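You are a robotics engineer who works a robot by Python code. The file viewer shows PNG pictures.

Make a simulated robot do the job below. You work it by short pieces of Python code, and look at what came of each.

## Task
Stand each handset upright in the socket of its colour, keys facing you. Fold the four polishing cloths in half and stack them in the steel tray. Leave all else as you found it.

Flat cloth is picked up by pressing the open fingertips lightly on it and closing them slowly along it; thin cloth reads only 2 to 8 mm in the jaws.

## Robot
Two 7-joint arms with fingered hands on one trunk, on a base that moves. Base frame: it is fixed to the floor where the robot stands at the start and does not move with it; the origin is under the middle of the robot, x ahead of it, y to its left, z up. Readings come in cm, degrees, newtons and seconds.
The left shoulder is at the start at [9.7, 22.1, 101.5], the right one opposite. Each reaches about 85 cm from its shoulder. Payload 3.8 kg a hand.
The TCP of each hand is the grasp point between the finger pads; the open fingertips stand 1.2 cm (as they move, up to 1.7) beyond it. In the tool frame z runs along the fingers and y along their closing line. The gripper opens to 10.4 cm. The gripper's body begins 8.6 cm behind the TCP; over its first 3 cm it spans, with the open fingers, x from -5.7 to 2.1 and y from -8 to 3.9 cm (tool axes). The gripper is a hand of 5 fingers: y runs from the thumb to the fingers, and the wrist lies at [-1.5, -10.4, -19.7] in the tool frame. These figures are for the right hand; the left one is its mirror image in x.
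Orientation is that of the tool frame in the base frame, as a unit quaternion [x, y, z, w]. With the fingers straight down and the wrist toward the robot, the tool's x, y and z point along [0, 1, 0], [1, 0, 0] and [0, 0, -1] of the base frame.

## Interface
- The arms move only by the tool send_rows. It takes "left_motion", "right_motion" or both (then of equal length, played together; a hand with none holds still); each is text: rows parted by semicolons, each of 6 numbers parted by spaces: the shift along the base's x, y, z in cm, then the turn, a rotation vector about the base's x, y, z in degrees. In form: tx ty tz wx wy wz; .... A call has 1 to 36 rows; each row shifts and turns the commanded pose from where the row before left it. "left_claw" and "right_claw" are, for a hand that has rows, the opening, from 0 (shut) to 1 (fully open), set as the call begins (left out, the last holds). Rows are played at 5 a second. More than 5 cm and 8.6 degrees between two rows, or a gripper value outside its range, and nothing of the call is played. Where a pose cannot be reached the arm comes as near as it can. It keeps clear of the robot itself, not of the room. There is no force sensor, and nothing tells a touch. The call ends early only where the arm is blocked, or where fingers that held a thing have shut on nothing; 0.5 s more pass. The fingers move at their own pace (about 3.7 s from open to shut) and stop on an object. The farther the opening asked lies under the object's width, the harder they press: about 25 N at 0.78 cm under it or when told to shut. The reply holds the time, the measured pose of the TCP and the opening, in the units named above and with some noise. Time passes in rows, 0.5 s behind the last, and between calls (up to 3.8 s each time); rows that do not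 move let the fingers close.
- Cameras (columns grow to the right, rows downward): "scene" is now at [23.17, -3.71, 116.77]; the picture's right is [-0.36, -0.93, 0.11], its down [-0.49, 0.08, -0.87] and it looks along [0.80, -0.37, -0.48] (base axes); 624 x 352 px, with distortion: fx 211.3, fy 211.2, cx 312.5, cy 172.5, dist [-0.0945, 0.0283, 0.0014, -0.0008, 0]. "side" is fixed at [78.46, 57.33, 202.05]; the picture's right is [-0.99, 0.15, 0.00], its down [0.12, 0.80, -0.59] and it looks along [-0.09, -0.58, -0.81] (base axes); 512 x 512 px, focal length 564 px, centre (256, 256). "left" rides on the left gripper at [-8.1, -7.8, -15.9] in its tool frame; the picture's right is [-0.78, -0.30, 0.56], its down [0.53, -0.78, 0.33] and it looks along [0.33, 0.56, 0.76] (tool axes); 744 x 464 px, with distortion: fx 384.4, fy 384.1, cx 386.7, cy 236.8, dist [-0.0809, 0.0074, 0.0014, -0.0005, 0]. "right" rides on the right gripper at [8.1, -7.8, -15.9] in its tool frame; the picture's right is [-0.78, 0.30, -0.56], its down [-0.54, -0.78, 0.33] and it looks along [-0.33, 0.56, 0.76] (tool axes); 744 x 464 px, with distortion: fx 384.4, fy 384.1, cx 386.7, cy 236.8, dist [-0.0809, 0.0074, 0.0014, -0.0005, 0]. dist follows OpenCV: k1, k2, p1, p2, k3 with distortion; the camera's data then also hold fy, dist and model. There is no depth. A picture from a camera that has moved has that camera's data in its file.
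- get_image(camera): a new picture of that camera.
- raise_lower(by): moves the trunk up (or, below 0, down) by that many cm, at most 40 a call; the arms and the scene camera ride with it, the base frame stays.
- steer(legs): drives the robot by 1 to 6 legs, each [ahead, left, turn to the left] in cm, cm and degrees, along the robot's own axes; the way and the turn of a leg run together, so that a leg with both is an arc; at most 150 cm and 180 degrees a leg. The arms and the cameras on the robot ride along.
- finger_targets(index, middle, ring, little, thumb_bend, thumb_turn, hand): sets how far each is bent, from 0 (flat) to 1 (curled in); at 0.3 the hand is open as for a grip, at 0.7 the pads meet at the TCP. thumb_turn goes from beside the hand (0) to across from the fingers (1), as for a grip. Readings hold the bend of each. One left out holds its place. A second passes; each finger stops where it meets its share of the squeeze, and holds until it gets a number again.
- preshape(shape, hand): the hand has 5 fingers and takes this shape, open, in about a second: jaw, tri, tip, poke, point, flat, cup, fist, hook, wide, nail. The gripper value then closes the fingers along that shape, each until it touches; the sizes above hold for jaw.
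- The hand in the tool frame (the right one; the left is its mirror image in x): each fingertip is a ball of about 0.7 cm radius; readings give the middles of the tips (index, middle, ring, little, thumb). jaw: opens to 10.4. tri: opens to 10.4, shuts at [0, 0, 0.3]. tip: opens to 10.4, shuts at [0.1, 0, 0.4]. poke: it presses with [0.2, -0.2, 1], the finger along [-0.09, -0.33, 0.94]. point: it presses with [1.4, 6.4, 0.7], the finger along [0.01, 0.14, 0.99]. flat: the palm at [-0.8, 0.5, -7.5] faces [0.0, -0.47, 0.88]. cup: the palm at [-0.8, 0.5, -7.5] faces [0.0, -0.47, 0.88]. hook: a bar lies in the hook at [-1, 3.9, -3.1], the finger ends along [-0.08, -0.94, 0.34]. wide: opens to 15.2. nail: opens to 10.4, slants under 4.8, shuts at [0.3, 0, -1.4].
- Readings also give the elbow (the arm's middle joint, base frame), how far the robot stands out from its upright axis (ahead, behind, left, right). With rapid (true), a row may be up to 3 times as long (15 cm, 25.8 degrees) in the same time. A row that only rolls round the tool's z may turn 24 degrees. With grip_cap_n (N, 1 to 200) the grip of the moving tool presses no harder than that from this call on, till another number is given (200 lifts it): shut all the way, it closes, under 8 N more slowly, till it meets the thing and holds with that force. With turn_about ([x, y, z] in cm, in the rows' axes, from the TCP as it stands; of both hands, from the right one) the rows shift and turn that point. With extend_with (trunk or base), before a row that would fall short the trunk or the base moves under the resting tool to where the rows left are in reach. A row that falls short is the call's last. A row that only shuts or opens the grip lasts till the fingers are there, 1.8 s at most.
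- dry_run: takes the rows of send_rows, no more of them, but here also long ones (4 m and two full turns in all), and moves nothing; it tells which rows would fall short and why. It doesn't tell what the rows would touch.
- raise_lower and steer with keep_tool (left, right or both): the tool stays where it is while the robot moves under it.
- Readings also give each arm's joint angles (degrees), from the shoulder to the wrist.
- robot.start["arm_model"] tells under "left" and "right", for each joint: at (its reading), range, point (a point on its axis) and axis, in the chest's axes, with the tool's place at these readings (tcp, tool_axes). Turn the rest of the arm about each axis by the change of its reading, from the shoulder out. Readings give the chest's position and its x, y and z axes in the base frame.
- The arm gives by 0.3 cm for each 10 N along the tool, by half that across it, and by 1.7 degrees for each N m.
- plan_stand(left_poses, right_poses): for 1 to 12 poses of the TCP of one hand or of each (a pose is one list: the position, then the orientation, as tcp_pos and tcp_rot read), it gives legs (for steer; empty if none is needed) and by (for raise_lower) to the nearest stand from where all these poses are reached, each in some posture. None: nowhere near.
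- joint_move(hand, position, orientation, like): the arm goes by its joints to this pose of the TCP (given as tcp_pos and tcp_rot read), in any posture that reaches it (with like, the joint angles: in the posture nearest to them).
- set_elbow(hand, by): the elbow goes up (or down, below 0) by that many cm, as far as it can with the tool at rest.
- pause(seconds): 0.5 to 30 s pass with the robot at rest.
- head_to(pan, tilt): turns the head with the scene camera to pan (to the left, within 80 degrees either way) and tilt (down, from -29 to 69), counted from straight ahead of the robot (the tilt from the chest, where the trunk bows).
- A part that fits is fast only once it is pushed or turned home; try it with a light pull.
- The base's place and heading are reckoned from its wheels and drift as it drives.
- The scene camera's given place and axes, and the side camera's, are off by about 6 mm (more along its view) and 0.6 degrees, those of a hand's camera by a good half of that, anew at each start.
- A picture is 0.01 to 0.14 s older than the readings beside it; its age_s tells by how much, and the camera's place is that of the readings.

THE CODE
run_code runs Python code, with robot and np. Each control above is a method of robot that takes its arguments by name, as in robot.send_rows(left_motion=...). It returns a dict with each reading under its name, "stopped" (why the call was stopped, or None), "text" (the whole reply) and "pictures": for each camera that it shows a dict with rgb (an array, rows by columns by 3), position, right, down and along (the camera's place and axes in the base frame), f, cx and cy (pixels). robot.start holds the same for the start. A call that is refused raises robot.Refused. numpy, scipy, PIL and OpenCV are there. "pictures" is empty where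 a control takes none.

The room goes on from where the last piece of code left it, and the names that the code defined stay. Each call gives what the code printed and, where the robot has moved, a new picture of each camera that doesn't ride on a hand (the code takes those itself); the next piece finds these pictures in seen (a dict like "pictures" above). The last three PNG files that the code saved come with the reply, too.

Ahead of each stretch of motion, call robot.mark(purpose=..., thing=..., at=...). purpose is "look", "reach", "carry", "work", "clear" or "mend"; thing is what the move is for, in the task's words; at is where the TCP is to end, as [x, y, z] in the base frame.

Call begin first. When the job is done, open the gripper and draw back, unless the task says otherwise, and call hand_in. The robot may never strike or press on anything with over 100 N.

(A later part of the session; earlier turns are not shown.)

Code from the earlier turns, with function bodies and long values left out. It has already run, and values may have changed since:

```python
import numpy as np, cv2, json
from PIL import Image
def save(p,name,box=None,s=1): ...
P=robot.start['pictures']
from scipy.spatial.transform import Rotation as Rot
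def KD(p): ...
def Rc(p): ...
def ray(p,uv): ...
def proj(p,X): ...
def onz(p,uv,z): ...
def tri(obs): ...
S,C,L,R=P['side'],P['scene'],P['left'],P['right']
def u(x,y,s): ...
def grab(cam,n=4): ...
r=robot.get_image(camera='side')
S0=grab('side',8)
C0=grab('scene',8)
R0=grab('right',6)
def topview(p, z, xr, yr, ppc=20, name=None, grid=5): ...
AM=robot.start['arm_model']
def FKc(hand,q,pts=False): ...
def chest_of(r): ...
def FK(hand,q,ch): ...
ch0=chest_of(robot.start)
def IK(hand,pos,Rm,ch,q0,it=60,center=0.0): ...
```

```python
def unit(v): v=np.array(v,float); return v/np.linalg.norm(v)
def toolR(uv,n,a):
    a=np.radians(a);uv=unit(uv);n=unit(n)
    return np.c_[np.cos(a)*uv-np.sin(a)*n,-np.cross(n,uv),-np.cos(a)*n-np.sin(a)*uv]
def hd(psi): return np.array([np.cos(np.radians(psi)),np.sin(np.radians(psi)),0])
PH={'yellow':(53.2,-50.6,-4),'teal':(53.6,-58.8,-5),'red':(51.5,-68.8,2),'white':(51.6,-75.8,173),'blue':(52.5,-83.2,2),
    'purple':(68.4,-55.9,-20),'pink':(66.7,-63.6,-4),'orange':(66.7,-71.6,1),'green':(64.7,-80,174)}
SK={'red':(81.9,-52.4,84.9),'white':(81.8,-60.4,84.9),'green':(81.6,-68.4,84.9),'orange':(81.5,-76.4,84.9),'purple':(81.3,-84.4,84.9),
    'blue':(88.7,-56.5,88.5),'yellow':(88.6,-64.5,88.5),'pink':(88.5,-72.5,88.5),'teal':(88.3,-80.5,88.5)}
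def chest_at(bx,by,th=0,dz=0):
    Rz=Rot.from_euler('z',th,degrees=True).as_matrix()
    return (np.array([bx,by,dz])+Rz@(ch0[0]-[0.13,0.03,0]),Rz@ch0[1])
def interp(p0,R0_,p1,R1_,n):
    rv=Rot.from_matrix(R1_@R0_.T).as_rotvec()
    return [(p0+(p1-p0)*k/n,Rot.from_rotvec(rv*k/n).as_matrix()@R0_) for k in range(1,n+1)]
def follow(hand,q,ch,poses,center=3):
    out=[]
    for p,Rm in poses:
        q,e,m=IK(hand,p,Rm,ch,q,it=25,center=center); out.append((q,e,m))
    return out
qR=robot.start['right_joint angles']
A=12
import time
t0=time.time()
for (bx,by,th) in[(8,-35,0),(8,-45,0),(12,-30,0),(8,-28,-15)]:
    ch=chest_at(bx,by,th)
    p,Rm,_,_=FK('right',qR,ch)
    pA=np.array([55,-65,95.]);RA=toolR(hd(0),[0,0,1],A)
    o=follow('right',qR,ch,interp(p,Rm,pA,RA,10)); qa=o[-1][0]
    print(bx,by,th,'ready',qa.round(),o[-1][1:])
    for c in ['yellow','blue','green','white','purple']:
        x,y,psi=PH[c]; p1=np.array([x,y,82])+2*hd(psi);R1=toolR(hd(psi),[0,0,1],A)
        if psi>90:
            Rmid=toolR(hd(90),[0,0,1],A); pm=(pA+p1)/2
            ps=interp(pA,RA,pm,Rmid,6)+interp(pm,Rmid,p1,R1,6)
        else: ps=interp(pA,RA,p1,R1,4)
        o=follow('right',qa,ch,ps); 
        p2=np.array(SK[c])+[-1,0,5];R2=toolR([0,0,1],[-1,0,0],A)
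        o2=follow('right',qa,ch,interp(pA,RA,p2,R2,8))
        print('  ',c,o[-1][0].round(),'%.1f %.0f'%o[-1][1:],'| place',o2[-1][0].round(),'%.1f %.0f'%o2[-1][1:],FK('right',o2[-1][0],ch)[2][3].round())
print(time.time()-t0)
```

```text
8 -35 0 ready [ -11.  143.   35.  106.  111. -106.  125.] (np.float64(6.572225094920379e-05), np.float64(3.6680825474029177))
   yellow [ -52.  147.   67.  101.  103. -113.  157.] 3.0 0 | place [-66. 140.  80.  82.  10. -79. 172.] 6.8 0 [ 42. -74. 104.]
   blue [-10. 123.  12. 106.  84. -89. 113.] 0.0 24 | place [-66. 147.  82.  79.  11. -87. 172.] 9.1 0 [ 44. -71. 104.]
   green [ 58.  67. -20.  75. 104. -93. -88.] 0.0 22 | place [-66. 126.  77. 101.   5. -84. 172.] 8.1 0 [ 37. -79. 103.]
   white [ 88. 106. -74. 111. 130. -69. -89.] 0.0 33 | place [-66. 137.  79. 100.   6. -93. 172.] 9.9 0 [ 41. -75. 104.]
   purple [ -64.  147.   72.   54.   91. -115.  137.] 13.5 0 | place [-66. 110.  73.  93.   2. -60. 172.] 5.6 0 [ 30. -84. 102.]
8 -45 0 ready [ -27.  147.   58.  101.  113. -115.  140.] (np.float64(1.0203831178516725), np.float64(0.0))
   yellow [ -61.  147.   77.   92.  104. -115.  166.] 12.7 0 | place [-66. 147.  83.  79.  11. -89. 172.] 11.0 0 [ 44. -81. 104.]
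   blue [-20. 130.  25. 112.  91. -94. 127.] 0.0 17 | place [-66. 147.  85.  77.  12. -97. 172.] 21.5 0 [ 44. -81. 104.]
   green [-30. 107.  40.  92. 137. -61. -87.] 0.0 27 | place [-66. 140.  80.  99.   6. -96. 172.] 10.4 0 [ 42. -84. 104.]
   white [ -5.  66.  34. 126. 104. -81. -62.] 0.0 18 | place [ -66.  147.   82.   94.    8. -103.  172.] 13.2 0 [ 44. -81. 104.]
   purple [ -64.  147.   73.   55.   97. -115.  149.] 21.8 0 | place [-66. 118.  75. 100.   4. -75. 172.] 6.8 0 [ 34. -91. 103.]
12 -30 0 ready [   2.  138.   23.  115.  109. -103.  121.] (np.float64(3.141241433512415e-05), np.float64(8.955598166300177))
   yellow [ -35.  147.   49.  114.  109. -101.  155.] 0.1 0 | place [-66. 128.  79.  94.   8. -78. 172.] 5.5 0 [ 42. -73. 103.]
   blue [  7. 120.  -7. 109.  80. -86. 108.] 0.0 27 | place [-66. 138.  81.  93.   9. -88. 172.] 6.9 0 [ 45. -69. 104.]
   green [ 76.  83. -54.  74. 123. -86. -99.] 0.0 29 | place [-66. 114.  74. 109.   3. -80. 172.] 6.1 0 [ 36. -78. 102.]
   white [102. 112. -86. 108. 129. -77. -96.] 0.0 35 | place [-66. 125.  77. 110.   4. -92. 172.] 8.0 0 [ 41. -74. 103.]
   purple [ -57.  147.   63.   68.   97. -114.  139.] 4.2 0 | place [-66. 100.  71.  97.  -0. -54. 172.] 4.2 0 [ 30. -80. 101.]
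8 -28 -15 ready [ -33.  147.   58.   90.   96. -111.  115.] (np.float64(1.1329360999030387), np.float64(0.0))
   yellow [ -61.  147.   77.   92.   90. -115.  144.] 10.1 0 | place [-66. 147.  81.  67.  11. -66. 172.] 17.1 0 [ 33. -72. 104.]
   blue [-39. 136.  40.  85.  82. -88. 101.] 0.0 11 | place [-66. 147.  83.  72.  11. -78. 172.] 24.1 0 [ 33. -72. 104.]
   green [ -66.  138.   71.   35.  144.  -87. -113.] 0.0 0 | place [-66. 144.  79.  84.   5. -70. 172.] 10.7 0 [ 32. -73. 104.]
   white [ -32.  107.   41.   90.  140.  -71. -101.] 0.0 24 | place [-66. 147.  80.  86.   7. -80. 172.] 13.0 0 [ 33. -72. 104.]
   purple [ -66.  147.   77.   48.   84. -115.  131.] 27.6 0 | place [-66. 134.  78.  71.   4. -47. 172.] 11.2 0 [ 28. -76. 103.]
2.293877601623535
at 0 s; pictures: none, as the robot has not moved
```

```python
Z0={}
for h in('left','right'):
    p,Rm,Ps,As=FKc(h,np.zeros(7),True); Z0[h]=(p,Rm,Ps,As); print(h,p,Rm.round(2).tolist(),Ps.round(1).tolist(),As.round(2).tolist())
def rotm(a,t):
    K=np.array([[0,-a[2],a[1]],[a[2],0,-a[0]],[-a[1],a[0],0]]); return np.eye(3)+np.sin(t)*K+(1-np.cos(t))*K@K
def sp1(w,p,q):
    p=p-w*(w@p);q=q-w*(w@q); return np.arctan2(w@np.cross(p,q),p@q)
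def dec3(Rm,a1,a2,a3):
    q=Rm@a3; p=a3; c=a1@a2
    al=(c*(a2@p)-a1@q)/(c*c-1); be=(c*(a1@q)-a2@p)/(c*c-1); cr=np.cross(a1,a2)
    g2=(1-al*al-be*be-2*al*be*c)/(cr@cr)
    if g2<0: g2=0
    out=[]
    for s in(1,-1):
        z=al*a1+be*a2+s*np.sqrt(g2)*cr
        t2=sp1(a2,p,z);t1=sp1(a1,z,q)
        M=(rotm(a1,t1)@rotm(a2,t2)).T@Rm
        t3=sp1(a3,a2,M@a2); out.append(np.degrees([t1,t2,t3]))
    return out
ELB={}
for h in Z0:
    p,Rm,Ps,As=Z0[h]; qs=np.arange(2,144.1,0.5)
    ELB[h]=(qs,np.array([np.linalg.norm(Ps[3]+rotm(As[3],np.radians(q))@(Ps[5]-Ps[3])-Ps[1]) for q in qs]))
print(ELB['right'][1][::20])
def allIK(h,pos,Rm,ch,sw=np.arange(-180,180,10)):
    p0,R0_,Ps,As=Z0[h]; rg=np.array(AM[h]['range'])
    pc=ch[1].T@(pos-ch[0]); Rd=ch[1].T@Rm@R0_.T
    W=pc+Rd@(Ps[5]-p0); Sh=Ps[1]; d=np.linalg.norm(W-Sh)
    qs,ds=ELB[h]; i0=ds.argmax()
    if d>ds.max() or d<ds[-1]: return []
    q4=np.interp(-d,-ds[i0:],qs[i0:]); R4=rotm(As[3],np.radians(q4))
    w0=unit(Ps[3]+R4@(Ps[5]-Ps[3])-Sh); e0=Ps[3]-Sh; e0=unit(e0-w0*(w0@e0))
    B0=np.c_[w0,e0,np.cross(w0,e0)]
    w=unit(W-Sh); dn=ch[1].T@np.array([0,0,-1.]); dn=unit(dn-w*(w@dn))
    out=[]
    for s in sw:
        e=rotm(w,np.radians(s if h=='right' else -s))@dn
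        Rs=np.c_[w,e,np.cross(w,e)]@B0.T
        for a in dec3(Rs,As[0],As[1],As[2]):
            if (a<rg[:3,0]).any() or (a>rg[:3,1]).any(): continue
            for b in dec3((Rs@R4).T@Rd,As[4],As[5],As[6]):
                q=np.r_[a,q4,b]; m=np.minimum(q-rg[:,0],rg[:,1]-q).min()
                if m>0: out.append((s,q,m,ch[0]+ch[1]@(Sh+Rs@(Ps[3]-Sh))))
    return out
ch=chest_at(8,-35)
def show(h,p,Rm,ch,sw=np.arange(-180,180,20)):
    for s,q,m,e in allIK(h,np.array(p,float),Rm,ch,sw): print('   ',s,q.round(),round(m),e.round())
print('start');show('right',robot.start['right_tcp_pos'],Rot.from_quat(robot.start['right_tcp_rot']).as_matrix(),ch0)
print('pick');show('right',[55,-65,82],toolR(hd(0),[0,0,1],A),ch)
print('pick rev');show('right',[55,-78,82],toolR(hd(174),[0,0,1],A),ch)
print('place');show('right',[87,-65,93],toolR([0,0,1],[-1,0,0],A),ch)
```

```text
left [  0.46  20.61 -84.  ] [[-0.0, 0.8, -0.6], [1.0, 0.0, -0.0], [-0.0, -0.6, -0.8]] [[4.0, 15.2, 0.0], [4.0, 22.1, 0.0], [4.0, 22.1, -8.7], [6.9, 22.1, -29.2], [4.0, 22.1, -39.7], [4.0, 22.1, -62.0], [4.0, 22.1, -67.5]] [[0.0, -1.0, 0.0], [1.0, 0.0, 0.0], [-0.0, 0.0, 1.0], [0.0, -1.0, 0.0], [-0.0, 0.0, 1.0], [0.0, -1.0, 0.0], [-0.0, 0.0, 1.0]]
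right [  0.46 -20.63 -84.03] [[-0.0, 0.8, -0.6], [1.0, 0.0, -0.0], [-0.0, -0.6, -0.8]] [[4.0, -15.2, 0.0], [4.0, -22.1, 0.0], [4.0, -22.1, -8.7], [6.9, -22.1, -29.2], [4.0, -22.1, -39.7], [4.0, -22.1, -62.0], [4.0, -22.1, -67.5]] [[0.0, -1.0, 0.0], [-1.0, -0.0, -0.0], [0.0, -0.0, -1.0], [0.0, -1.0, 0.0], [0.0, -0.0, -1.0], [0.0, -1.0, 0.0], [0.0, -0.0, -1.0]]
[62.1  62.28 62.   61.24 60.02 58.34 56.22 53.68 50.73 47.39 43.7  39.68 35.37 30.79 26.  ]
start
    -100 [ 79. 138. -37. 125. 126. -65.   1.] 9 [ -7. -43. 113.]
    -80 [ 98. 124. -44. 125. 113. -79.  10.] 19 [ -4. -47. 106.]
    -80 [  98.  124.  -44.  125.  -67.   79. -170.] 2 [ -4. -47. 106.]
    -60 [-50.  67. 115. 125. 102. -95.  15.] 16 [  1. -50.  99.]
    -60 [ -50.   67.  115.  125.  -78.   95. -165.] 7 [  1. -50.  99.]
    -60 [130. 113. -65. 125. 102. -95.  15.] 19 [  1. -50.  99.]
    -60 [ 130.  113.  -65.  125.  -78.   95. -165.] 7 [  1. -50.  99.]
    -40 [   1.   69.   75.  125.   91. -112.   17.] 3 [  8. -50.  94.]
    -40 [   1.   69.   75.  125.  -89.  112. -163.] 3 [  8. -50.  94.]
    100 [ 130.  -19.   65.  125.  -89. -115. -103.] 0 [ 36. -15. 113.]
    100 [130. -19.  65. 125.  91. 115.  77.] 0 [ 36. -15. 113.]
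pick
    -120 [ 146.   45. -135.  111.   95. -103.  138.] 12 [ 36. -77. 113.]
    -120 [ 146.   45. -135.  111.  -85.  103.  -42.] 12 [ 36. -77. 113.]
    -120 [ -34.  135.   45.  111.   95. -103.  138.] 12 [ 36. -77. 113.]
    -120 [-34. 135.  45. 111. -85. 103. -42.] 12 [ 36. -77. 113.]
pick rev
    -180 [ 168.   25.  144.   96. -141.  -67. -153.] 2 [ 33. -71. 123.]
    -180 [168.  25. 144.  96.  39.  67.  27.] 2 [ 33. -71. 123.]
    -160 [  -3.  142.  -28.   96. -161.  -60. -140.] 3 [ 28. -76. 121.]
    -160 [ -3. 142. -28.  96.  19.  60.  40.] 5 [ 28. -76. 121.]
    -140 [  7. 128. -23.  96.  -4.  58.  57.] 19 [ 23. -81. 118.]
    -120 [  18.  113.  -20.   96.  154.  -62. -108.] 10 [ 20. -84. 112.]
    -120 [ 18. 113. -20.  96. -26.  62.  72.] 34 [ 20. -84. 112.]
    -100 [ 43.  99. -31.  96. 135. -70. -95.] 29 [ 19. -86. 105.]
    -100 [ 43.  99. -31.  96. -45.  70.  85.] 45 [ 19. -86. 105.]
    -80 [ -7.  81.  32.  96. 118. -81. -87.] 34 [ 19. -86.  98.]
    -80 [ -7.  81.  32.  96. -62.  81.  93.] 34 [ 19. -86.  98.]
    -60 [ 18.  67.  20.  96. 104. -95. -82.] 20 [ 20. -84.  91.]
    -60 [ 18.  67.  20.  96. -76.  95.  98.] 20 [ 20. -84.  91.]
    -40 [  29.   52.   23.   96.   90. -109.  -80.] 6 [ 23. -81.  85.]
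    -40 [ 29.  52.  23.  96. -90. 109. 100.] 6 [ 23. -81.  85.]
    120 [131.  -5. 112.  96.  85. 104.   8.] 11 [ 45. -58. 112.]
    140 [ 145.    3.  124.   96. -109.  -90. -170.] 2 [ 42. -61. 118.]
    140 [145.   3. 124.  96.  71.  90.  10.] 23 [ 42. -61. 118.]
    160 [ 157.   13.  135.   96. -123.  -77. -163.] 9 [ 37. -66. 121.]
    160 [157.  13. 135.  96.  57.  77.  17.] 12 [ 37. -66. 121.]
place
    -120 [ 126.   35. -128.   83.   24.  -74. -165.] 7 [ 42. -72. 108.]
    -120 [ 126.   35. -128.   83. -156.   74.   15.] 8 [ 42. -72. 108.]
    -120 [ -54.  145.   52.   83.   24.  -74. -165.] 2 [ 42. -72. 108.]
    -120 [ -54.  145.   52.   83. -156.   74.   15.] 2 [ 42. -72. 108.]
    -80 [ 92.  41. -77.  83.  -2. -79. 170.] 2 [ 41. -74.  96.]
    -60 [ 76.  35. -53.  83. -15. -77. 157.] 15 [ 40. -72.  90.]
    -40 [ 65.  25. -33.  83. -28. -73. 145.] 27 [ 39. -68.  85.]
    -40 [ 65.  25. -33.  83. 152.  73. -35.] 12 [ 39. -68.  85.]
    -20 [ 59.  12. -17.  83. -39. -66. 134.] 35 [ 39. -62.  82.]
    -20 [ 59.  12. -17.  83. 141.  66. -46.] 23 [ 39. -62.  82.]
    0 [ 57.  -2.  -2.  83. -50. -57. 124.] 21 [ 38. -56.  81.]
    0 [ 57.  -2.  -2.  83. 130.  57. -56.] 21 [ 38. -56.  81.]
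    20 [ 58. -16.  12.  83. -60. -47. 115.] 7 [ 38. -50.  82.]
    20 [ 58. -16.  12.  83. 120.  47. -65.] 7 [ 38. -50.  82.]
at 0 s; pictures: none, as the robot has not moved
```

```python
def chest_up(bx,by,zc,th=0):
    Rz=Rot.from_euler('z',th,degrees=True).as_matrix()
    return (np.array([bx,by,zc]),Rz)
for (bx,by,zc) in[(16,-35,118),(18,-25,120),(20,-35,128)]:
    ch=chest_up(bx,by,zc); print('====',bx,by,zc)
    sw=np.arange(-160,41,20)
    print('pick yellow');show('right',[55,-50,82],toolR(hd(0),[0,0,1],A),ch,sw)
    print('pick purple');show('right',[70,-56,82],toolR(hd(-20),[0,0,1],A),ch,sw)
    print('pick blue');show('right',[55,-83,82],toolR(hd(0),[0,0,1],A),ch,sw)
    print('place');show('right',[87,-65,93],toolR([0,0,1],[-1,0,0],A),ch,sw)
```

```text
54.  92.]
    40 [ 31. -22.  48. 101. -69. -82.  32.] 1 [ 36. -48.  95.]
    40 [  31.  -22.   48.  101.  111.   82. -148.] 1 [ 36. -48.  95.]
place
    -120 [  88.   31. -127.   76.   10.  -76. -151.] 20 [ 46. -70. 115.]
    -100 [  74.   37. -104.   76.   -3.  -77. -163.] 9 [ 44. -72. 110.]
    -80 [ 58.  37. -79.  76. 163.  75.   6.] 1 [ 41. -72. 105.]
    -60 [ 43.  32. -56.  76. 150.  71.  -6.] 14 [ 39. -71. 100.]
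    -40 [ 33.  23. -35.  76. -42. -64. 164.] 8 [ 37. -67.  96.]
    -40 [ 33.  23. -35.  76. 138.  64. -16.] 26 [ 37. -67.  96.]
    -20 [ 27.  11. -18.  76. -54. -55. 155.] 17 [ 35. -62.  94.]
    -20 [ 27.  11. -18.  76. 126.  55. -25.] 34 [ 35. -62.  94.]
    0 [ 24.  -1.  -3.  76. -65. -45. 147.] 22 [ 35. -56.  93.]
    0 [ 24.  -1.  -3.  76. 115.  45. -33.] 22 [ 35. -56.  93.]
    20 [ 25. -14.  13.  76. -77. -34. 142.] 9 [ 35. -51.  94.]
    20 [ 25. -14.  13.  76. 103.  34. -38.] 9 [ 35. -51.  94.]
==== 18 -25 120
pick yellow
    -120 [ 100.   36. -135.  109.   83.  -89.  158.] 12 [ 47. -63. 122.]
    -120 [ 100.   36. -135.  109.  -97.   89.  -22.] 12 [ 47. -63. 122.]
    -100 [  82.   46. -112.  109.   70. -104.  155.] 11 [ 44. -66. 116.]
    -100 [  82.   46. -112.  109. -110.  104.  -25.] 11 [ 44. -66. 116.]
    20 [   2.  -18.   -2.  109.  -61. -113.   65.] 2 [ 26. -38.  92.]
    20 [   2.  -18.   -2.  109.  119.  113. -115.] 2 [ 26. -38.  92.]
pick purple
    -140 [  96.   19. -144.   58.  110.  -86.  135.] 3 [ 50. -55. 120.]
    -140 [  96.   19. -144.   58.  -70.   86.  -45.] 3 [ 50. -55. 120.]
    -120 [  88.   26. -124.   58.   92.  -95.  137.] 20 [ 49. -58. 117.]
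    -120 [  88.   26. -124.   58.  -88.   95.  -43.] 20 [ 49. -58. 117.]
    -100 [  77.   30. -102.   58.   74. -104.  136.] 11 [ 48. -59. 113.]
    -100 [  77.   30. -102.   58. -106.  104.  -44.] 11 [ 48. -59. 113.]
    -80 [  65.   30.  -78.   58.   55. -112.  132.] 3 [ 46. -59. 109.]
    -80 [  65.   30.  -78.   58. -125.  112.  -48.] 3 [ 46. -59. 109.]
    20 [  42.  -10.   17.   58.  -56. -112.   87.] 3 [ 43. -43. 100.]
    20 [ 42. -10.  17.  58. 124. 112. -93.] 3 [ 43. -43. 100.]
    40 [  47.  -19.   36.   58.  -75. -103.   83.] 4 [ 44. -39. 102.]
    40 [ 47. -19.  36.  58. 105. 103. -97.] 4 [ 44. -39. 102.]
pick blue
    -160 [-55. 134.  -7.  92.  87. -50. 122.] 11 [ 40. -68. 129.]
    -160 [-55. 134.  -7.  92. -93.  50. -58.] 11 [ 40. -68. 129.]
    -140 [-55. 119.   6.  92.  73. -64. 119.] 11 [ 35. -73. 126.]
    -140 [ -55.  119.    6.   92. -107.   64.  -61.] 11 [ 35. -73. 126.]
    -100 [ 38.  80. -62.  92.  47. -87. 105.] 28 [ 28. -75. 115.]
    -100 [  38.   80.  -62.   92. -133.   87.  -75.] 28 [ 28. -75. 115.]
    -80 [  3.  68. -15.  92.  32. -96.  95.] 19 [ 25. -74. 109.]
    -80 [   3.   68.  -15.   92. -148.   96.  -85.] 16 [ 25. -74. 109.]
    -60 [  -0.   53.    1.   92.   15. -101.   82.] 14 [ 25. -70. 102.]
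    -40 [   2.   38.   13.   92.   -2. -103.   68.] 12 [ 26. -66.  98.]
    -20 [   8.   24.   23.   92.  -20. -100.   55.] 15 [ 28. -60.  94.]
    -20 [   8.   24.   23.   92.  160.  100. -125.] 4 [ 28. -60.  94.]
    0 [ 15.  11.  34.  92. -36. -94.  43.] 21 [ 32. -54.  93.]
    0 [  15.   11.   34.   92.  144.   94. -137.] 20 [ 32. -54.  93.]
    20 [ 25.  -1.  47.  92. -51. -84.  33.] 22 [ 36. -49.  94.]
    20 [  25.   -1.   47.   92.  129.   84. -147.] 22 [ 36. -49.  94.]
    40 [ 37. -10.  61.  92. -64. -73.  26.] 13 [ 41. -45.  98.]
    40 [  37.  -10.   61.   92.  116.   73. -155.] 13 [ 41. -45.  98.]
place
    -120 [  85.   44. -127.   78.    1.  -69. -148.] 20 [ 44. -66. 116.]
    -100 [  67.   49.  -99.   78.  -11.  -68. -161.] 11 [ 41. -67. 111.]
    -80 [ 48.  48. -69.  78. 158.  64.   7.] 6 [ 39. -67. 106.]
    -60 [ 33.  40. -43.  78. 148.  59.  -5.] 16 [ 36. -64. 101.]
    -40 [ 24.  29. -23.  78. -42. -52. 163.] 9 [ 35. -60.  97.]
    -40 [ 24.  29. -23.  78. 138.  52. -17.] 26 [ 35. -60.  97.]
    -20 [ 20.  16.  -6.  78. -51. -43. 152.] 20 [ 34. -55.  95.]
    -20 [ 20.  16.  -6.  78. 129.  43. -28.] 35 [ 34. -55.  95.]
    0 [ 21.   3.   9.  78. -58. -33. 141.] 26 [ 35. -49.  94.]
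    0 [ 21.   3.   9.  78. 122.  33. -39.] 26 [ 35. -49.  94.]
    20 [ 24.  -9.  24.  78. -63. -23. 129.] 14 [ 36. -44.  95.]
    20 [ 24.  -9.  24.  78. 117.  23. -51.] 14 [ 36. -44.  95.]
    40 [ 32. -20.  41.  78. -63. -12. 111.] 3 [ 39. -39.  97.]
    40 [ 32. -20.  41.  78. 117.  12. -69.] 3 [ 39. -39.  97.]
==== 20 -35 128
pick yellow
    -120 [  88.   15. -134.   95.   88.  -84.  168.] 4 [ 53. -62. 125.]
    -120 [  88.   15. -134.   95.  -92.   84.  -12.] 13 [ 53. -62. 125.]
    -100 [  74.   24. -117.   95.   74.  -98.  166.] 6 [ 50. -66. 119.]
    -100 [  74.   24. -117.   95. -106.   98.  -14.] 17 [ 50. -66. 119.]
    -80 [  58.   28.  -97.   95.   58. -111.  160.] 4 [ 47. -68. 113.]
    -80 [  58.   28.  -97.   95. -122.  111.  -20.] 4 [ 47. -68. 113.]
    20 [  -2.  -16.  -16.   95.  -53. -114.   89.] 1 [ 26. -48. 100.]
    20 [ -2. -16. -16.  95. 127. 114. -91.] 1 [ 26. -48. 100.]
pick purple
    -140 [  83.    5. -144.   47.  114.  -84.  142.] 3 [ 53. -58. 122.]
    -140 [  83.    5. -144.   47.  -66.   84.  -38.] 3 [ 53. -58. 122.]
    -120 [  77.   11. -125.   47.   95.  -91.  144.] 22 [ 52. -60. 120.]
    -120 [  77.   11. -125.   47.  -85.   91.  -36.] 22 [ 52. -60. 120.]
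    -100 [  69.   14. -105.   47.   77.  -99.  144.] 16 [ 51. -62. 117.]
    -100 [  69.   14. -105.   47. -103.   99.  -36.] 16 [ 51. -62. 117.]
    -80 [  61.   15.  -85.   47.   58. -106.  141.] 9 [ 49. -62. 114.]
    -80 [  61.   15.  -85.   47. -122.  106.  -39.] 9 [ 49. -62. 114.]
    -60 [  53.   13.  -65.   47.   37. -111.  135.] 4 [ 48. -61. 111.]
    -60 [  53.   13.  -65.   47. -143.  111.  -45.] 4 [ 48. -61. 111.]
    -40 [  46.    8.  -45.   47.   16. -115.  128.] 0 [ 46. -59. 109.]
    0 [  38.   -7.   -9.   47.  -28. -113.  112.] 2 [ 44. -53. 107.]
    0 [ 38.  -7.  -9.  47. 152. 113. -68.] 2 [ 44. -53. 107.]
    20 [  38.  -15.   10.   47.  -49. -108.  106.] 7 [ 44. -50. 108.]
    20 [ 38. -15.  10.  47. 131. 108. -74.] 7 [ 44. -50. 108.]
pick blue
    -120 [  84.   68. -130.   97.   56.  -78.  132.] 17 [ 37. -83. 125.]
    -120 [  84.   68. -130.   97. -124.   78.  -48.] 17 [ 37. -83. 125.]
    -100 [ 40.  71. -75.  97.  43. -89. 123.] 26 [ 32. -84. 119.]
    -100 [  40.   71.  -75.   97. -137.   89.  -57.] 26 [ 32. -84. 119.]
    -80 [  7.  62. -33.  97.  28. -97. 112.] 18 [ 28. -82. 113.]
    -80 [   7.   62.  -33.   97. -152.   97.  -68.] 12 [ 28. -82. 113.]
    -60 [  -3.   47.  -12.   97.   11. -102.   98.] 13 [ 26. -78. 108.]
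    -40 [  -5.   32.    1.   97.   -6. -103.   84.] 12 [ 25. -72. 103.]
    -20 [ -3.  16.  13.  97. -23. -99.  70.] 16 [ 25. -66. 100.]
    -20 [  -3.   16.   13.   97.  157.   99. -110.] 7 [ 25. -66. 100.]
    0 [  2.   1.  25.  97. -38. -92.  57.] 23 [ 28. -59.  99.]
    0 [   2.    1.   25.   97.  142.   92. -123.] 22 [ 28. -59.  99.]
    20 [ 10. -12.  38.  97. -52. -82.  47.] 11 [ 32. -53. 100.]
    20 [  10.  -12.   38.   97.  128.   82. -133.] 11 [ 32. -53. 100.]
place
    -140 [  84.   19. -147.   70.   18.  -77. -131.] 0 [ 52. -65. 122.]
    -140 [  84.   19. -147.   70. -162.   77.   49.] 0 [ 52. -65. 122.]
    -120 [  75.   28. -127.   70.    3.  -79. -142.] 20 [ 49. -69. 119.]
    -100 [  62.   34. -104.   70.  -11.  -78. -153.] 19 [ 47. -71. 115.]
    -80 [  47.   34.  -80.   70.  -26.  -74. -164.] 8 [ 43. -71. 111.]
    -80 [ 47.  34. -80.  70. 154.  74.  16.] 10 [ 43. -71. 111.]
    -60 [ 34.  30. -57.  70. 140.  69.   7.] 24 [ 40. -69. 107.]
    -40 [ 24.  21. -37.  70. 127.  61.  -1.] 37 [ 38. -66. 104.]
    -20 [ 19.  11. -19.  70. -66. -51. 172.] 0 [ 36. -62. 102.]
    -20 [ 19.  11. -19.  70. 114.  51.  -8.] 34 [ 36. -62. 102.]
    0 [ 16.  -1.  -3.  70. -80. -41. 168.] 4 [ 35. -56. 101.]
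    0 [ 16.  -1.  -3.  70. 100.  41. -12.] 22 [ 35. -56. 101.]
    20 [ 17. -13.  13.  70. -96. -30. 167.] 5 [ 35. -51. 102.]
    20 [ 17. -13.  13.  70.  84.  30. -13.] 10 [ 35. -51. 102.]
at 0 s; pictures: none, as the robot has not moved
```

```python
def dp_margin(h,poses,ch,sw=np.arange(-150,31,10),neg=True,ret=False):
    prev=None
    for p,Rm in poses:
        c=[(q,m,s) for s,q,m,e in allIK(h,p,Rm,ch,sw) if (q[5]<0)==neg and q[1]<100]
        if not c: return (-1,None) if ret else -1
        if prev is None: cur=[(q,m,[(s,q)]) for q,m,s in c]
        else:
            cur=[]
            for q,m,s in c:
                b=[(min(m,pm),pa) for pq,pm,pa in prev if np.abs(pq-q).max()<50]
                if b:
                    bb=max(b,key=lambda t:t[0]); cur.append((q,bb[0],bb[1]+[(s,q)]))
            if not cur: return (-2,None) if ret else -2
        prev=cur
    b=max(prev,key=lambda t:t[1])
    return (b[1],b[2]) if ret else b[1]
def phone_path(c,A=12):
    x,y,psi=PH[c]; p1=np.array([x,y,82])+2*hd(psi);R1=toolR(hd(psi),[0,0,1],A)
    p2=np.array(SK[c])+[-1,0,5];R2=toolR([0,0,1],[-1,0,0],A)
    p1u=p1+[0,0,8];p2u=p2+[0,0,4]
    if psi>90:
        Rm=toolR(hd(70),[0,0,1],A);pm=p1u+[3,3,6]
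        return [(p1,R1),(p1u,R1)]+interp(p1u,R1,pm,Rm,4)+interp(pm,Rm,p2u,R2,5)+[(p2,R2)]
    return [(p1,R1),(p1u,R1)]+interp(p1u,R1,p2u,R2,5)+[(p2,R2)]
t0=time.time()
names=['yellow','purple','teal','blue','red','green','white']
print(names)
for (bx,by,zc) in[(20,-12,108),(20,-12,116),(22,-18,110),(22,-18,118),(18,-22,112),(12,-12,None),(14,-18,None)]:
    ch=chest_up(bx,by,zc) if zc else chest_at(bx,by)
    print(bx,by,zc,[round(dp_margin('right',phone_path(c),ch)) for c in names],round(time.time()-t0))
```

```text
['yellow', 'purple', 'teal', 'blue', 'red', 'green', 'white']
20 -12 108 [1, 9, 7, 23, 15, -1, 6] 1
20 -12 116 [4, 16, 7, 35, 17, -1, 16] 1
22 -18 110 [5, 5, 2, 20, 8, 7, 12] 2
22 -18 118 [11, 16, 4, 28, 13, 15, 14] 3
18 -22 112 [10, 9, 8, 20, 7, 23, 13] 3
12 -12 None [0, 4, 4, 19, 10, -1, 2] 4
14 -18 None [1, 5, 1, 13, 7, 5, 8] 4
at 0 s; pictures: none, as the robot has not moved
```

```python
ch=chest_up(20,-14,118)
for c in['yellow','teal','white']:
    m,pa=dp_margin('right',phone_path(c),ch,ret=True); print(c,m)
    for s,q in pa: print('  ',s,q.round())
for (bx,by,zc,th) in[(20,-14,124,0),(22,-18,126,0),(18,-22,122,0),(20,-10,118,-20),(22,-8,122,-30),(24,-5,122,-45),(14,-25,122,0),(16,-18,118,20),(14,-22,118,30)]:
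    ch=chest_up(bx,by,zc,th)
    print(bx,by,zc,th,[round(dp_margin('right',phone_path(c),ch)) for c in names],round(time.time()-t0))
```

```text
yellow 8.95009438037846
   -110 [  99.   63. -130.  115.   69.  -97.  145.]
   -110 [ 119.   65. -138.  121.   77. -103.  142.]
   -100 [ 106.   74. -120.  120.   59. -100.  142.]
   -90 [ 64.  78. -75. 118.  39. -94. 141.]
   -90 [ 56.  77. -69. 112.  25. -80. 150.]
   -80 [ 33.  68. -44. 100.   4. -67. 156.]
   -50 [ 23.  43. -17.  82. -25. -46. 156.]
   -50 [ 22.  41. -18.  77. -32. -43. 162.]
teal 7.312042222600553
   10 [  10.   -5.   25.  109.  -50. -105.   48.]
   20 [  21.  -11.   29.  115.  -63. -108.   33.]
   10 [  22.    0.   29.  112.  -41. -104.   47.]
   -40 [  7.  43.  12. 107.   7. -96.  93.]
   -90 [ 21.  82. -31.  97.  29. -62. 136.]
   -90 [ 38.  76. -50.  81.  13. -43. 153.]
   -60 [ 36.  52. -24.  53. -20. -22. 161.]
   -40 [ 34.  41.  -6.  45. -33. -14. 154.]
white 19.11007169932617
   -100 [ -43.   78.   26.   61.  128.  -83. -132.]
   -80 [ -44.   72.   48.   68.  115.  -96. -121.]
   -60 [-36.  57.  57.  84.  99. -91. -91.]
   -60 [-43.  50.  63.  99.  89. -77. -62.]
   -60 [-45.  47.  64. 112.  72. -71. -28.]
   -60 [-43.  49.  61. 120.  51. -77.   7.]
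   -60 [-40.  49.  54. 119.  48. -66.  29.]
   -70 [-46.  55.  48. 119.  39. -49.  63.]
   -80 [-45.  65.  34. 116.  12. -41. 112.]
   -80 [-17.  68.  -0. 110. -12. -49. 152.]
   -40 [  4.  34.  -3.  98. -34. -48. 152.]
   -30 [  3.  25.   2.  93. -43. -40. 152.]
20 -14 124 0 [15, -2, -2, 25, 17, -1, 26] 17
22 -18 126 0 [16, -2, 13, 18, 11, -1, 17] 17
18 -22 122 0 [14, 17, 15, 21, 15, -1, 14] 18
20 -10 118 -20 [17, -1, -1, 23, 24, -1, -1] 18
22 -8 122 -30 [-1, -1, -1, -1, 13, -1, -1] 18
24 -5 122 -45 [-1, -1, -1, -1, -2, -1, -1] 19
14 -25 122 0 [15, 14, 9, 15, 12, -1, 16] 19
16 -18 118 20 [1, 4, 10, 31, 15, -1, 8] 20
14 -22 118 30 [2, 3, 10, 27, 12, 13, 8] 20
at 0 s; pictures: none, as the robot has not moved
```

```python
LOG=[]
def brief(r,hands=('right','left')):
    s='t=%.1f stopped=%s'%(r['time'],r['stopped'])
    for h in hands:
        s+='\n %s pos %s rot %s open %s q %s'%(h,r[h+'_tcp_pos'],r[h+'_tcp_rot'],r[h+'_opening'],r[h+'_joint angles'])
    print(s)
robot.mark(purpose='reach',thing='teal handset',at=[56,-59,95])
r=robot.raise_lower(by=17); brief(r); print(r['chest position'],r['chest axes'],r['stands out'])
r=robot.steer(legs=[[18,-23,0]]); print(r['text'])
r=robot.head_to(pan=-42,tilt=48); print(r['head pan, tilt'],r['pictures'].keys())
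last=r
```

```text
t=2.6 stopped=None
 right pos [35.03, -43.12, 119.15] rot [0.706, 0.708, 0.005, -0.001] open 10.37 q [68.1, 118.3, -38.0, 120.8, 108.6, -70.1, 12.5]
 left pos [51.57, -1.42, 118.81] rot [0.705, 0.709, -0.001, 0.001] open 10.37 q [94.3, 14.9, -59.5, 92.8, 53.0, -107.3, 62.5]
[-0.49, -0.01, 120.93] [[0.9965, 0.0001, -0.0831], [-0.0001, 1.0, 0.0002], [0.0831, -0.0002, 0.9965]] [59.0, 32.0, 34.0, 56.0]
time: 5.2
left_tcp_pos: [69.62, -25.52, 118.91]
left_tcp_rot: [0.703, 0.711, -0.001, 0.002]
left_opening: 10.37
left_shape: jaw
left_bend: [0.3, 0.3, 0.3, 0.3, 0.3, 0.97]
left_fingertips: [[-0.67, 5.84, 0.24], [1.12, 5.86, 0.36], [2.76, 5.93, -0.08], [4.3, 5.69, -1.97], [-0.01, -5.92, 0.2]]
left_joint angles: [94.5, 14.9, -59.5, 92.7, 53.1, -107.3, 62.5]
left_elbow: [50.2, 2.91, 122.02]
right_tcp_pos: [53.31, -67.31, 119.25]
right_tcp_rot: [0.705, 0.709, 0.003, -0.001]
right_opening: 10.37
right_shape: jaw
right_bend: [0.3, 0.3, 0.3, 0.3, 0.3, 0.97]
right_fingertips: [[0.62, 5.8, 0.35], [-1.06, 5.85, 0.4], [-2.82, 5.85, -0.06], [-4.31, 5.67, -1.88], [-0.03, -5.91, 0.14]]
right_joint angles: [68.0, 118.2, -37.7, 120.8, 108.5, -70.4, 12.5]
right_elbow: [11.92, -73.1, 128.18]
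trunk travel left (down, up): [-28.1, 17.5]
robot x, y, heading: [18.22, -24.48, 0.2]
stands out: [59.0, 36.0, 34.0, 56.0]
chest position: [17.53, -24.41, 120.96]
chest axes: [[0.9966, 0.0059, -0.0825], [-0.0059, 1.0, 0.0002], [0.0825, 0.0003, 0.9966]]
head pan, tilt: [-22.0, 12.5]
[-42.0, 47.9] dict_keys([])
at 7 s; pictures: scene, side
```

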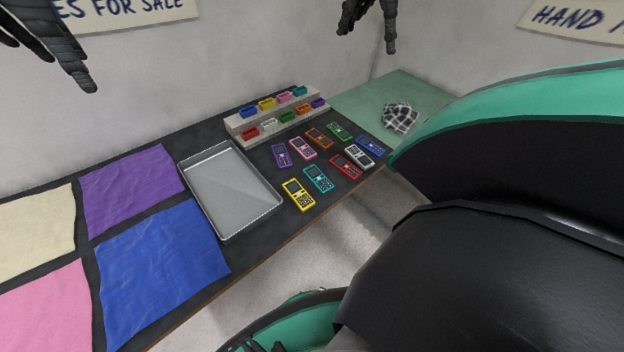

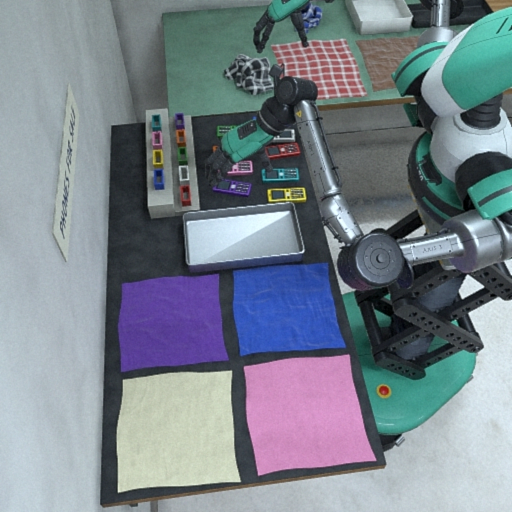

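```python
from scipy.spatial.transform import Slerp
from scipy.ndimage import gaussian_filter1d
CMD={}
def pose_of(r,h): return np.array(r[h+'_tcp_pos'],float),Rot.from_quat(r[h+'_tcp_rot']).as_matrix()
def meas(h,n=1):
    return pose_of(last,h)
for h in('left','right'): CMD[h]=pose_of(last,h)
def ang(Ra,Rb): return np.degrees(np.linalg.norm(Rot.from_matrix(Ra@Rb.T).as_rotvec()))
def dense(wps,vmax,wmax,blend):
    # wps: list of (p,R); returns dense path with rounded corners
    Pp=[wps[0][0]];Q=[wps[0][1]]
    for (p0,Ra),(p1,Rb) in zip(wps[:-1],wps[1:]):
        c=max(np.linalg.norm(p1-p0)/vmax,ang(Ra,Rb)/wmax); n=max(1,int(np.ceil(c*20)))
        for p,Rm in interp(p0,Ra,p1,Rb,n): Pp.append(p);Q.append(Rm)
    Pp=np.array(Pp);Q=Rot.from_matrix(np.array(Q)).as_quat()
    for i in range(1,len(Q)):
        if Q[i]@Q[i-1]<0:Q[i]*=-1
    if blend and len(wps)>2 and len(Pp)>6:
        def sm(Xx):
            k=min(int(blend*20*3),len(Xx)-1)
            E=np.r_[2*Xx[0]-Xx[k:0:-1],Xx,2*Xx[-1]-Xx[-2:-k-2:-1]]
            return gaussian_filter1d(E,blend*20,axis=0,mode='nearest',truncate=min(3,k/(blend*20)))[k:len(E)-k]
        Pp=sm(Pp);Q=sm(Q)
    return Pp,Q/np.linalg.norm(Q,axis=1)[:,None]
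def ease(n,na):
    v=np.minimum(np.minimum((np.arange(n)+1)/(na+1),(n-np.arange(n))/(na+1)),1.0)
    return np.cumsum(v)/v.sum(),v.sum()
def plan(h,wps,vmax=4.0,wmax=7.5,blend=0.5,na=2,n=None,start=None):
    st=start or CMD[h]
    wps=[st]+[(np.array(p,float),st[1] if Rm is None else Rm) for p,Rm in wps]
    Pp,Q=dense(wps,vmax,wmax,blend); c=(len(Pp)-1)/20
    if n is None:
        n=1
        while ease(n,na)[1]/min(1,((n+1)//2)/(na+1))<c-0.06 or (n<2*na+1 and n<c*1.5): n+=1
    s,_=ease(n,na); idx=s*(len(Pp)-1); ar=np.arange(len(Pp))
    out=[]
    for i in idx:
        p=np.array([np.interp(i,ar,Pp[:,k]) for k in range(3)]);q=np.array([np.interp(i,ar,Q[:,k]) for k in range(4)])
        out.append((p,Rot.from_quat(q).as_matrix()))
    out[-1]=wps[-1]
    return out
def rows(h,poses,start=None):
    p0,Ra=start or CMD[h]; out=[]
    for p,Rm in poses:
        d=p-p0;w=np.degrees(Rot.from_matrix(Rm@Ra.T).as_rotvec())
        out.append(' '.join('%.3f'%v for v in np.r_[d,w])); p0,Ra=p,Rm
    return '; '.join(out)
def err(h):
    p,Rm=pose_of(last,h); return (p-CMD[h][0]).round(2),np.degrees(Rot.from_matrix(Rm@CMD[h][1].T).as_rotvec()).round(1)
def play(right=None,left=None,rc=None,lc=None,quiet=False,**kw):
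    global last
    a={}
    if right: a['right_motion']=rows('right',right)
    if left: a['left_motion']=rows('left',left)
    if rc is not None:a['right_claw']=float(rc)
    if lc is not None:a['left_claw']=float(lc)
    r=robot.send_rows(**a,**kw); last=r
    for h,ps in(('right',right),('left',left)):
        if ps:
            CMD[h]=ps[-1]
            e=err(h)
            if not quiet: print('t=%.1f'%r['time'],h,len(ps),'rows; at',r[h+'_tcp_pos'],'err',e[0],e[1],'open',r[h+'_opening'],'q',np.round(r[h+'_joint angles']))
            if r['stopped'] or np.linalg.norm(e[0])>1.5: CMD[h]=pose_of(r,h)
    if r['stopped']: print('STOPPED:',r['stopped'])
    extra=[l for l in r['text'].split('\n') if l.split(':')[0] not in r]
    if extra: print(extra)
    return r
def dry(right=None,left=None):
    a={}
    if right: a['right_motion']=rows('right',right)
    if left: a['left_motion']=rows('left',left)
    r=robot.dry_run(**a); print(r['text']); return r
A=10
def pickpose(c,g=1.6,z=82.0):
    x,y,psi=PH[c]; return np.array([x,y,z])+g*hd(psi),toolR(hd(psi),[0,0,1],A)
p1,R1=pickpose('teal')
pa=plan('right',[(p1+[0,0,10],R1)])
print(len(pa)); dry(pa)
p2=np.array(SK['teal'])+[-1,0,5];R2=toolR([0,0,1],[-1,0,0],A)
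dry([(p1+[0,0,10],R1),(p1,R1),(p1+[0,0,8],R1),(p2+[0,0,4],R2),(p2,R2)])
ch=chest_of(last)
show('right',p1,R1,ch);print();show('right',p2,R2,ch)
R1i=grab('right',4);L1i=grab('left',4)
save(R1i,'a.png',None,1.5);save(L1i,'b.png',None,1.5)
```

```text
15
every row is in reach
right fingertips at the last pose, as now bent (base frame): [[55.3, -64.8, 91.6], [53.6, -64.7, 91.8], [52.0, -64.6, 92.5], [50.9, -64.3, 94.6], [55.7, -53.1, 91.8]]
every row is in reach
right fingertips at the last pose, as now bent (base frame): [[87.7, -86.3, 94.1], [87.5, -86.4, 92.4], [86.8, -86.4, 90.8], [84.7, -86.2, 89.6], [87.5, -74.6, 93.5]]
    -140 [-61. 143.  22. 108.  87. -72. 154.] 4 [ 45. -63. 128.]
    -140 [-61. 143.  22. 108. -93.  72. -26.] 4 [ 45. -63. 128.]
    -120 [ 107.   51. -139.  108.   75.  -88.  151.] 8 [ 42. -68. 123.]
    -120 [ 107.   51. -139.  108. -105.   88.  -29.] 8 [ 42. -68. 123.]
    -100 [  82.   61. -107.  108.   62. -102.  146.] 13 [ 38. -70. 116.]
    -100 [  82.   61. -107.  108. -118.  102.  -34.] 13 [ 38. -70. 116.]
    -80 [  47.   60.  -66.  108.   46. -114.  136.] 1 [ 34. -70. 109.]
    -80 [  47.   60.  -66.  108. -134.  114.  -44.] 1 [ 34. -70. 109.]
    20 [  12.  -16.   15.  108.  -59. -105.   60.] 7 [ 28. -39.  93.]
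    20 [  12.  -16.   15.  108.  121.  105. -120.] 7 [ 28. -39.  93.]

    -140 [  91.   46. -142.   56.   -5.  -47. -129.] 5 [ 43. -66. 117.]
    -120 [  80.   52. -116.   56.  -14.  -45. -141.] 31 [ 41. -68. 114.]
    -100 [  64.   54.  -86.   56.  -23.  -42. -153.] 19 [ 39. -68. 111.]
    -100 [ 64.  54. -86.  56. 157.  42.  27.] 7 [ 39. -68. 111.]
    -80 [  48.   51.  -56.   56.  -32.  -38. -166.] 6 [ 37. -67. 107.]
    -80 [ 48.  51. -56.  56. 148.  38.  14.] 16 [ 37. -67. 107.]
    -60 [ 38.  44. -31.  56. 140.  33.   2.] 24 [ 36. -65. 104.]
    -40 [ 34.  34. -11.  56. -47. -27. 169.] 3 [ 36. -62. 101.]
    -40 [ 34.  34. -11.  56. 133.  27. -11.] 31 [ 36. -62. 101.]
    -20 [ 33.  25.   7.  56. -51. -20. 155.] 17 [ 37. -59.  99.]
    -20 [ 33.  25.   7.  56. 129.  20. -25.] 35 [ 37. -59.  99.]
    0 [ 36.  15.  23.  56. -51. -13. 135.] 37 [ 38. -55.  98.]
    0 [ 36.  15.  23.  56. 129.  13. -45.] 35 [ 38. -55.  98.]
    20 [ 41.   7.  40.  56. -31.  -7.  97.] 30 [ 41. -52.  99.]
    20 [ 41.   7.  40.  56. 150.   7. -83.] 14 [ 41. -52.  99.]
    40 [49.  0. 57. 56. 29. -7. 19.] 23 [ 43. -49. 101.]
    40 [  49.    0.   57.   56. -151.    7. -161.] 11 [ 43. -49. 101.]
    60 [ 57.  -4.  74.  56.  50. -13. -21.] 19 [ 45. -47. 104.]
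    60 [  57.   -4.   74.   56. -130.   13.  159.] 13 [ 45. -47. 104.]
    80 [ 67.  -5.  93.  56.  51. -20. -41.] 18 [ 48. -47. 107.]
    80 [  67.   -5.   93.   56. -129.   20.  139.] 18 [ 48. -47. 107.]
    100 [ 77.  -3. 111.  56.  47. -27. -55.] 20 [ 49. -47. 111.]
    100 [  77.   -3.  111.   56. -133.   27.  125.] 20 [ 49. -47. 111.]
    120 [ 86.   2. 128.  56.  40. -33. -68.] 19 [ 50. -49. 114.]
    120 [  86.    2.  128.   56. -140.   33.  112.] 19 [ 50. -49. 114.]
    140 [ 92.   9. 145.  56.  32. -38. -81.] 2 [ 50. -52. 117.]
    140 [  92.    9.  145.   56. -148.   38.   99.] 2 [ 50. -52. 117.]
at 7 s; pictures: scene, side, a.png, b.png
```

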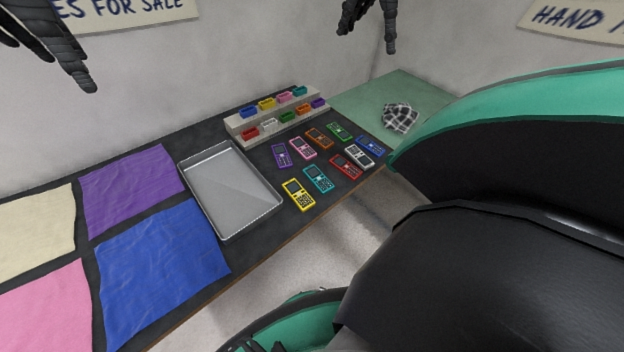

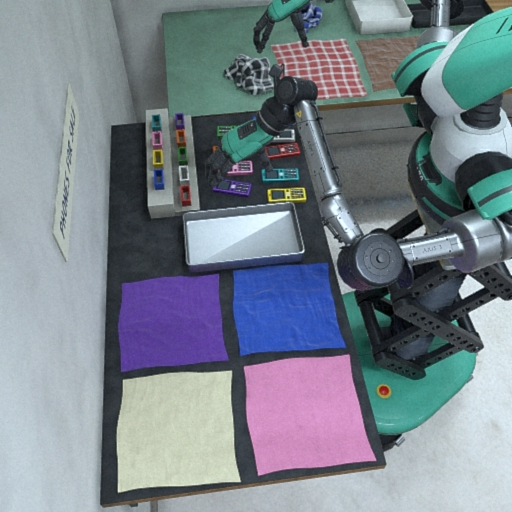

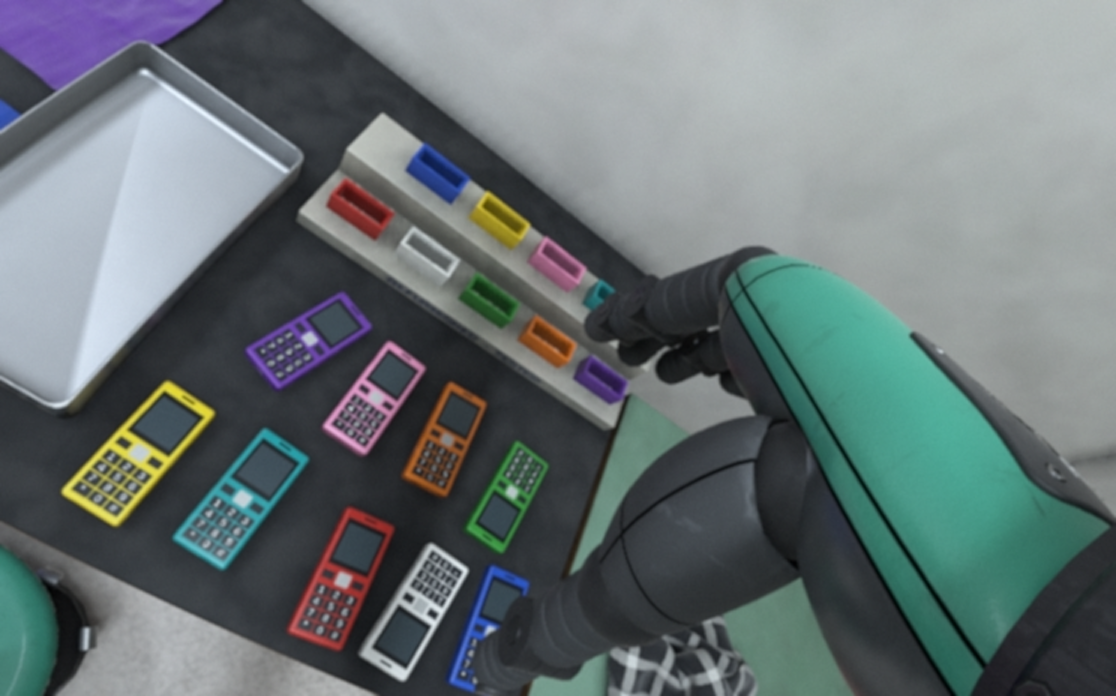

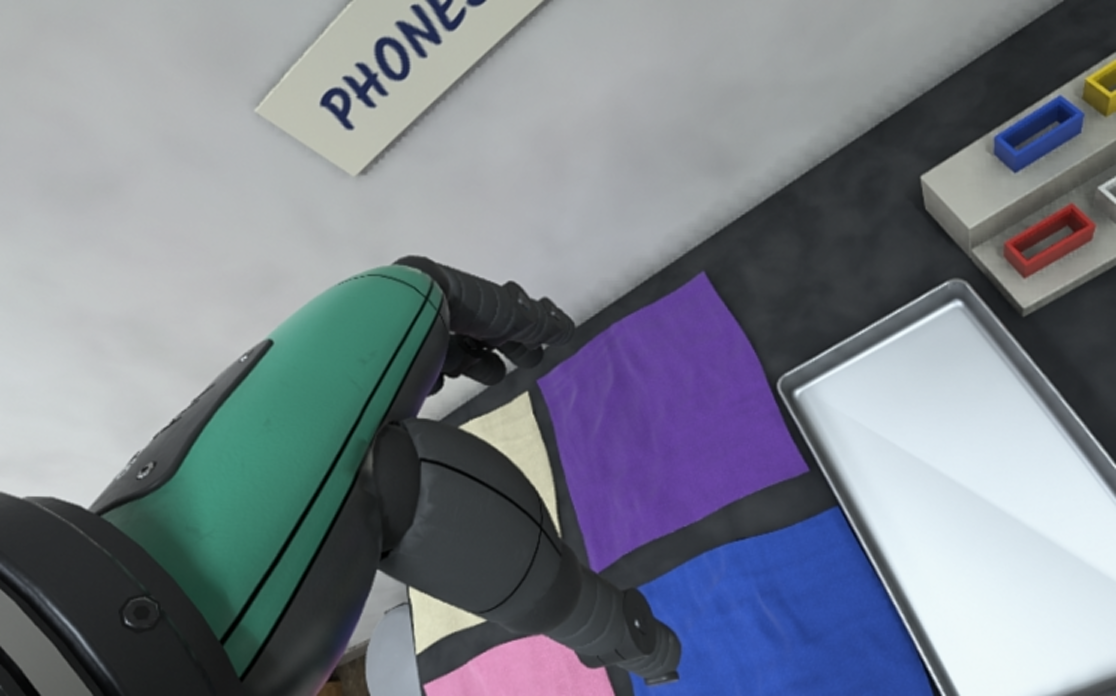

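```python
print(R1i['position'],L1i['position'])
topview(R1i,81.6,(44,78),(-90,-44),24,'a.png',grid=2)
topview(R1i,85,(77,95),(-90,-46),24,'b.png',grid=2)
save(L1i,'c.png',(600,20,744,220),6)
```

```text
[ 45.39 -59.28 135.23] [ 61.74 -33.68 134.91]
at 7 s; pictures: a.png, b.png, c.png
```

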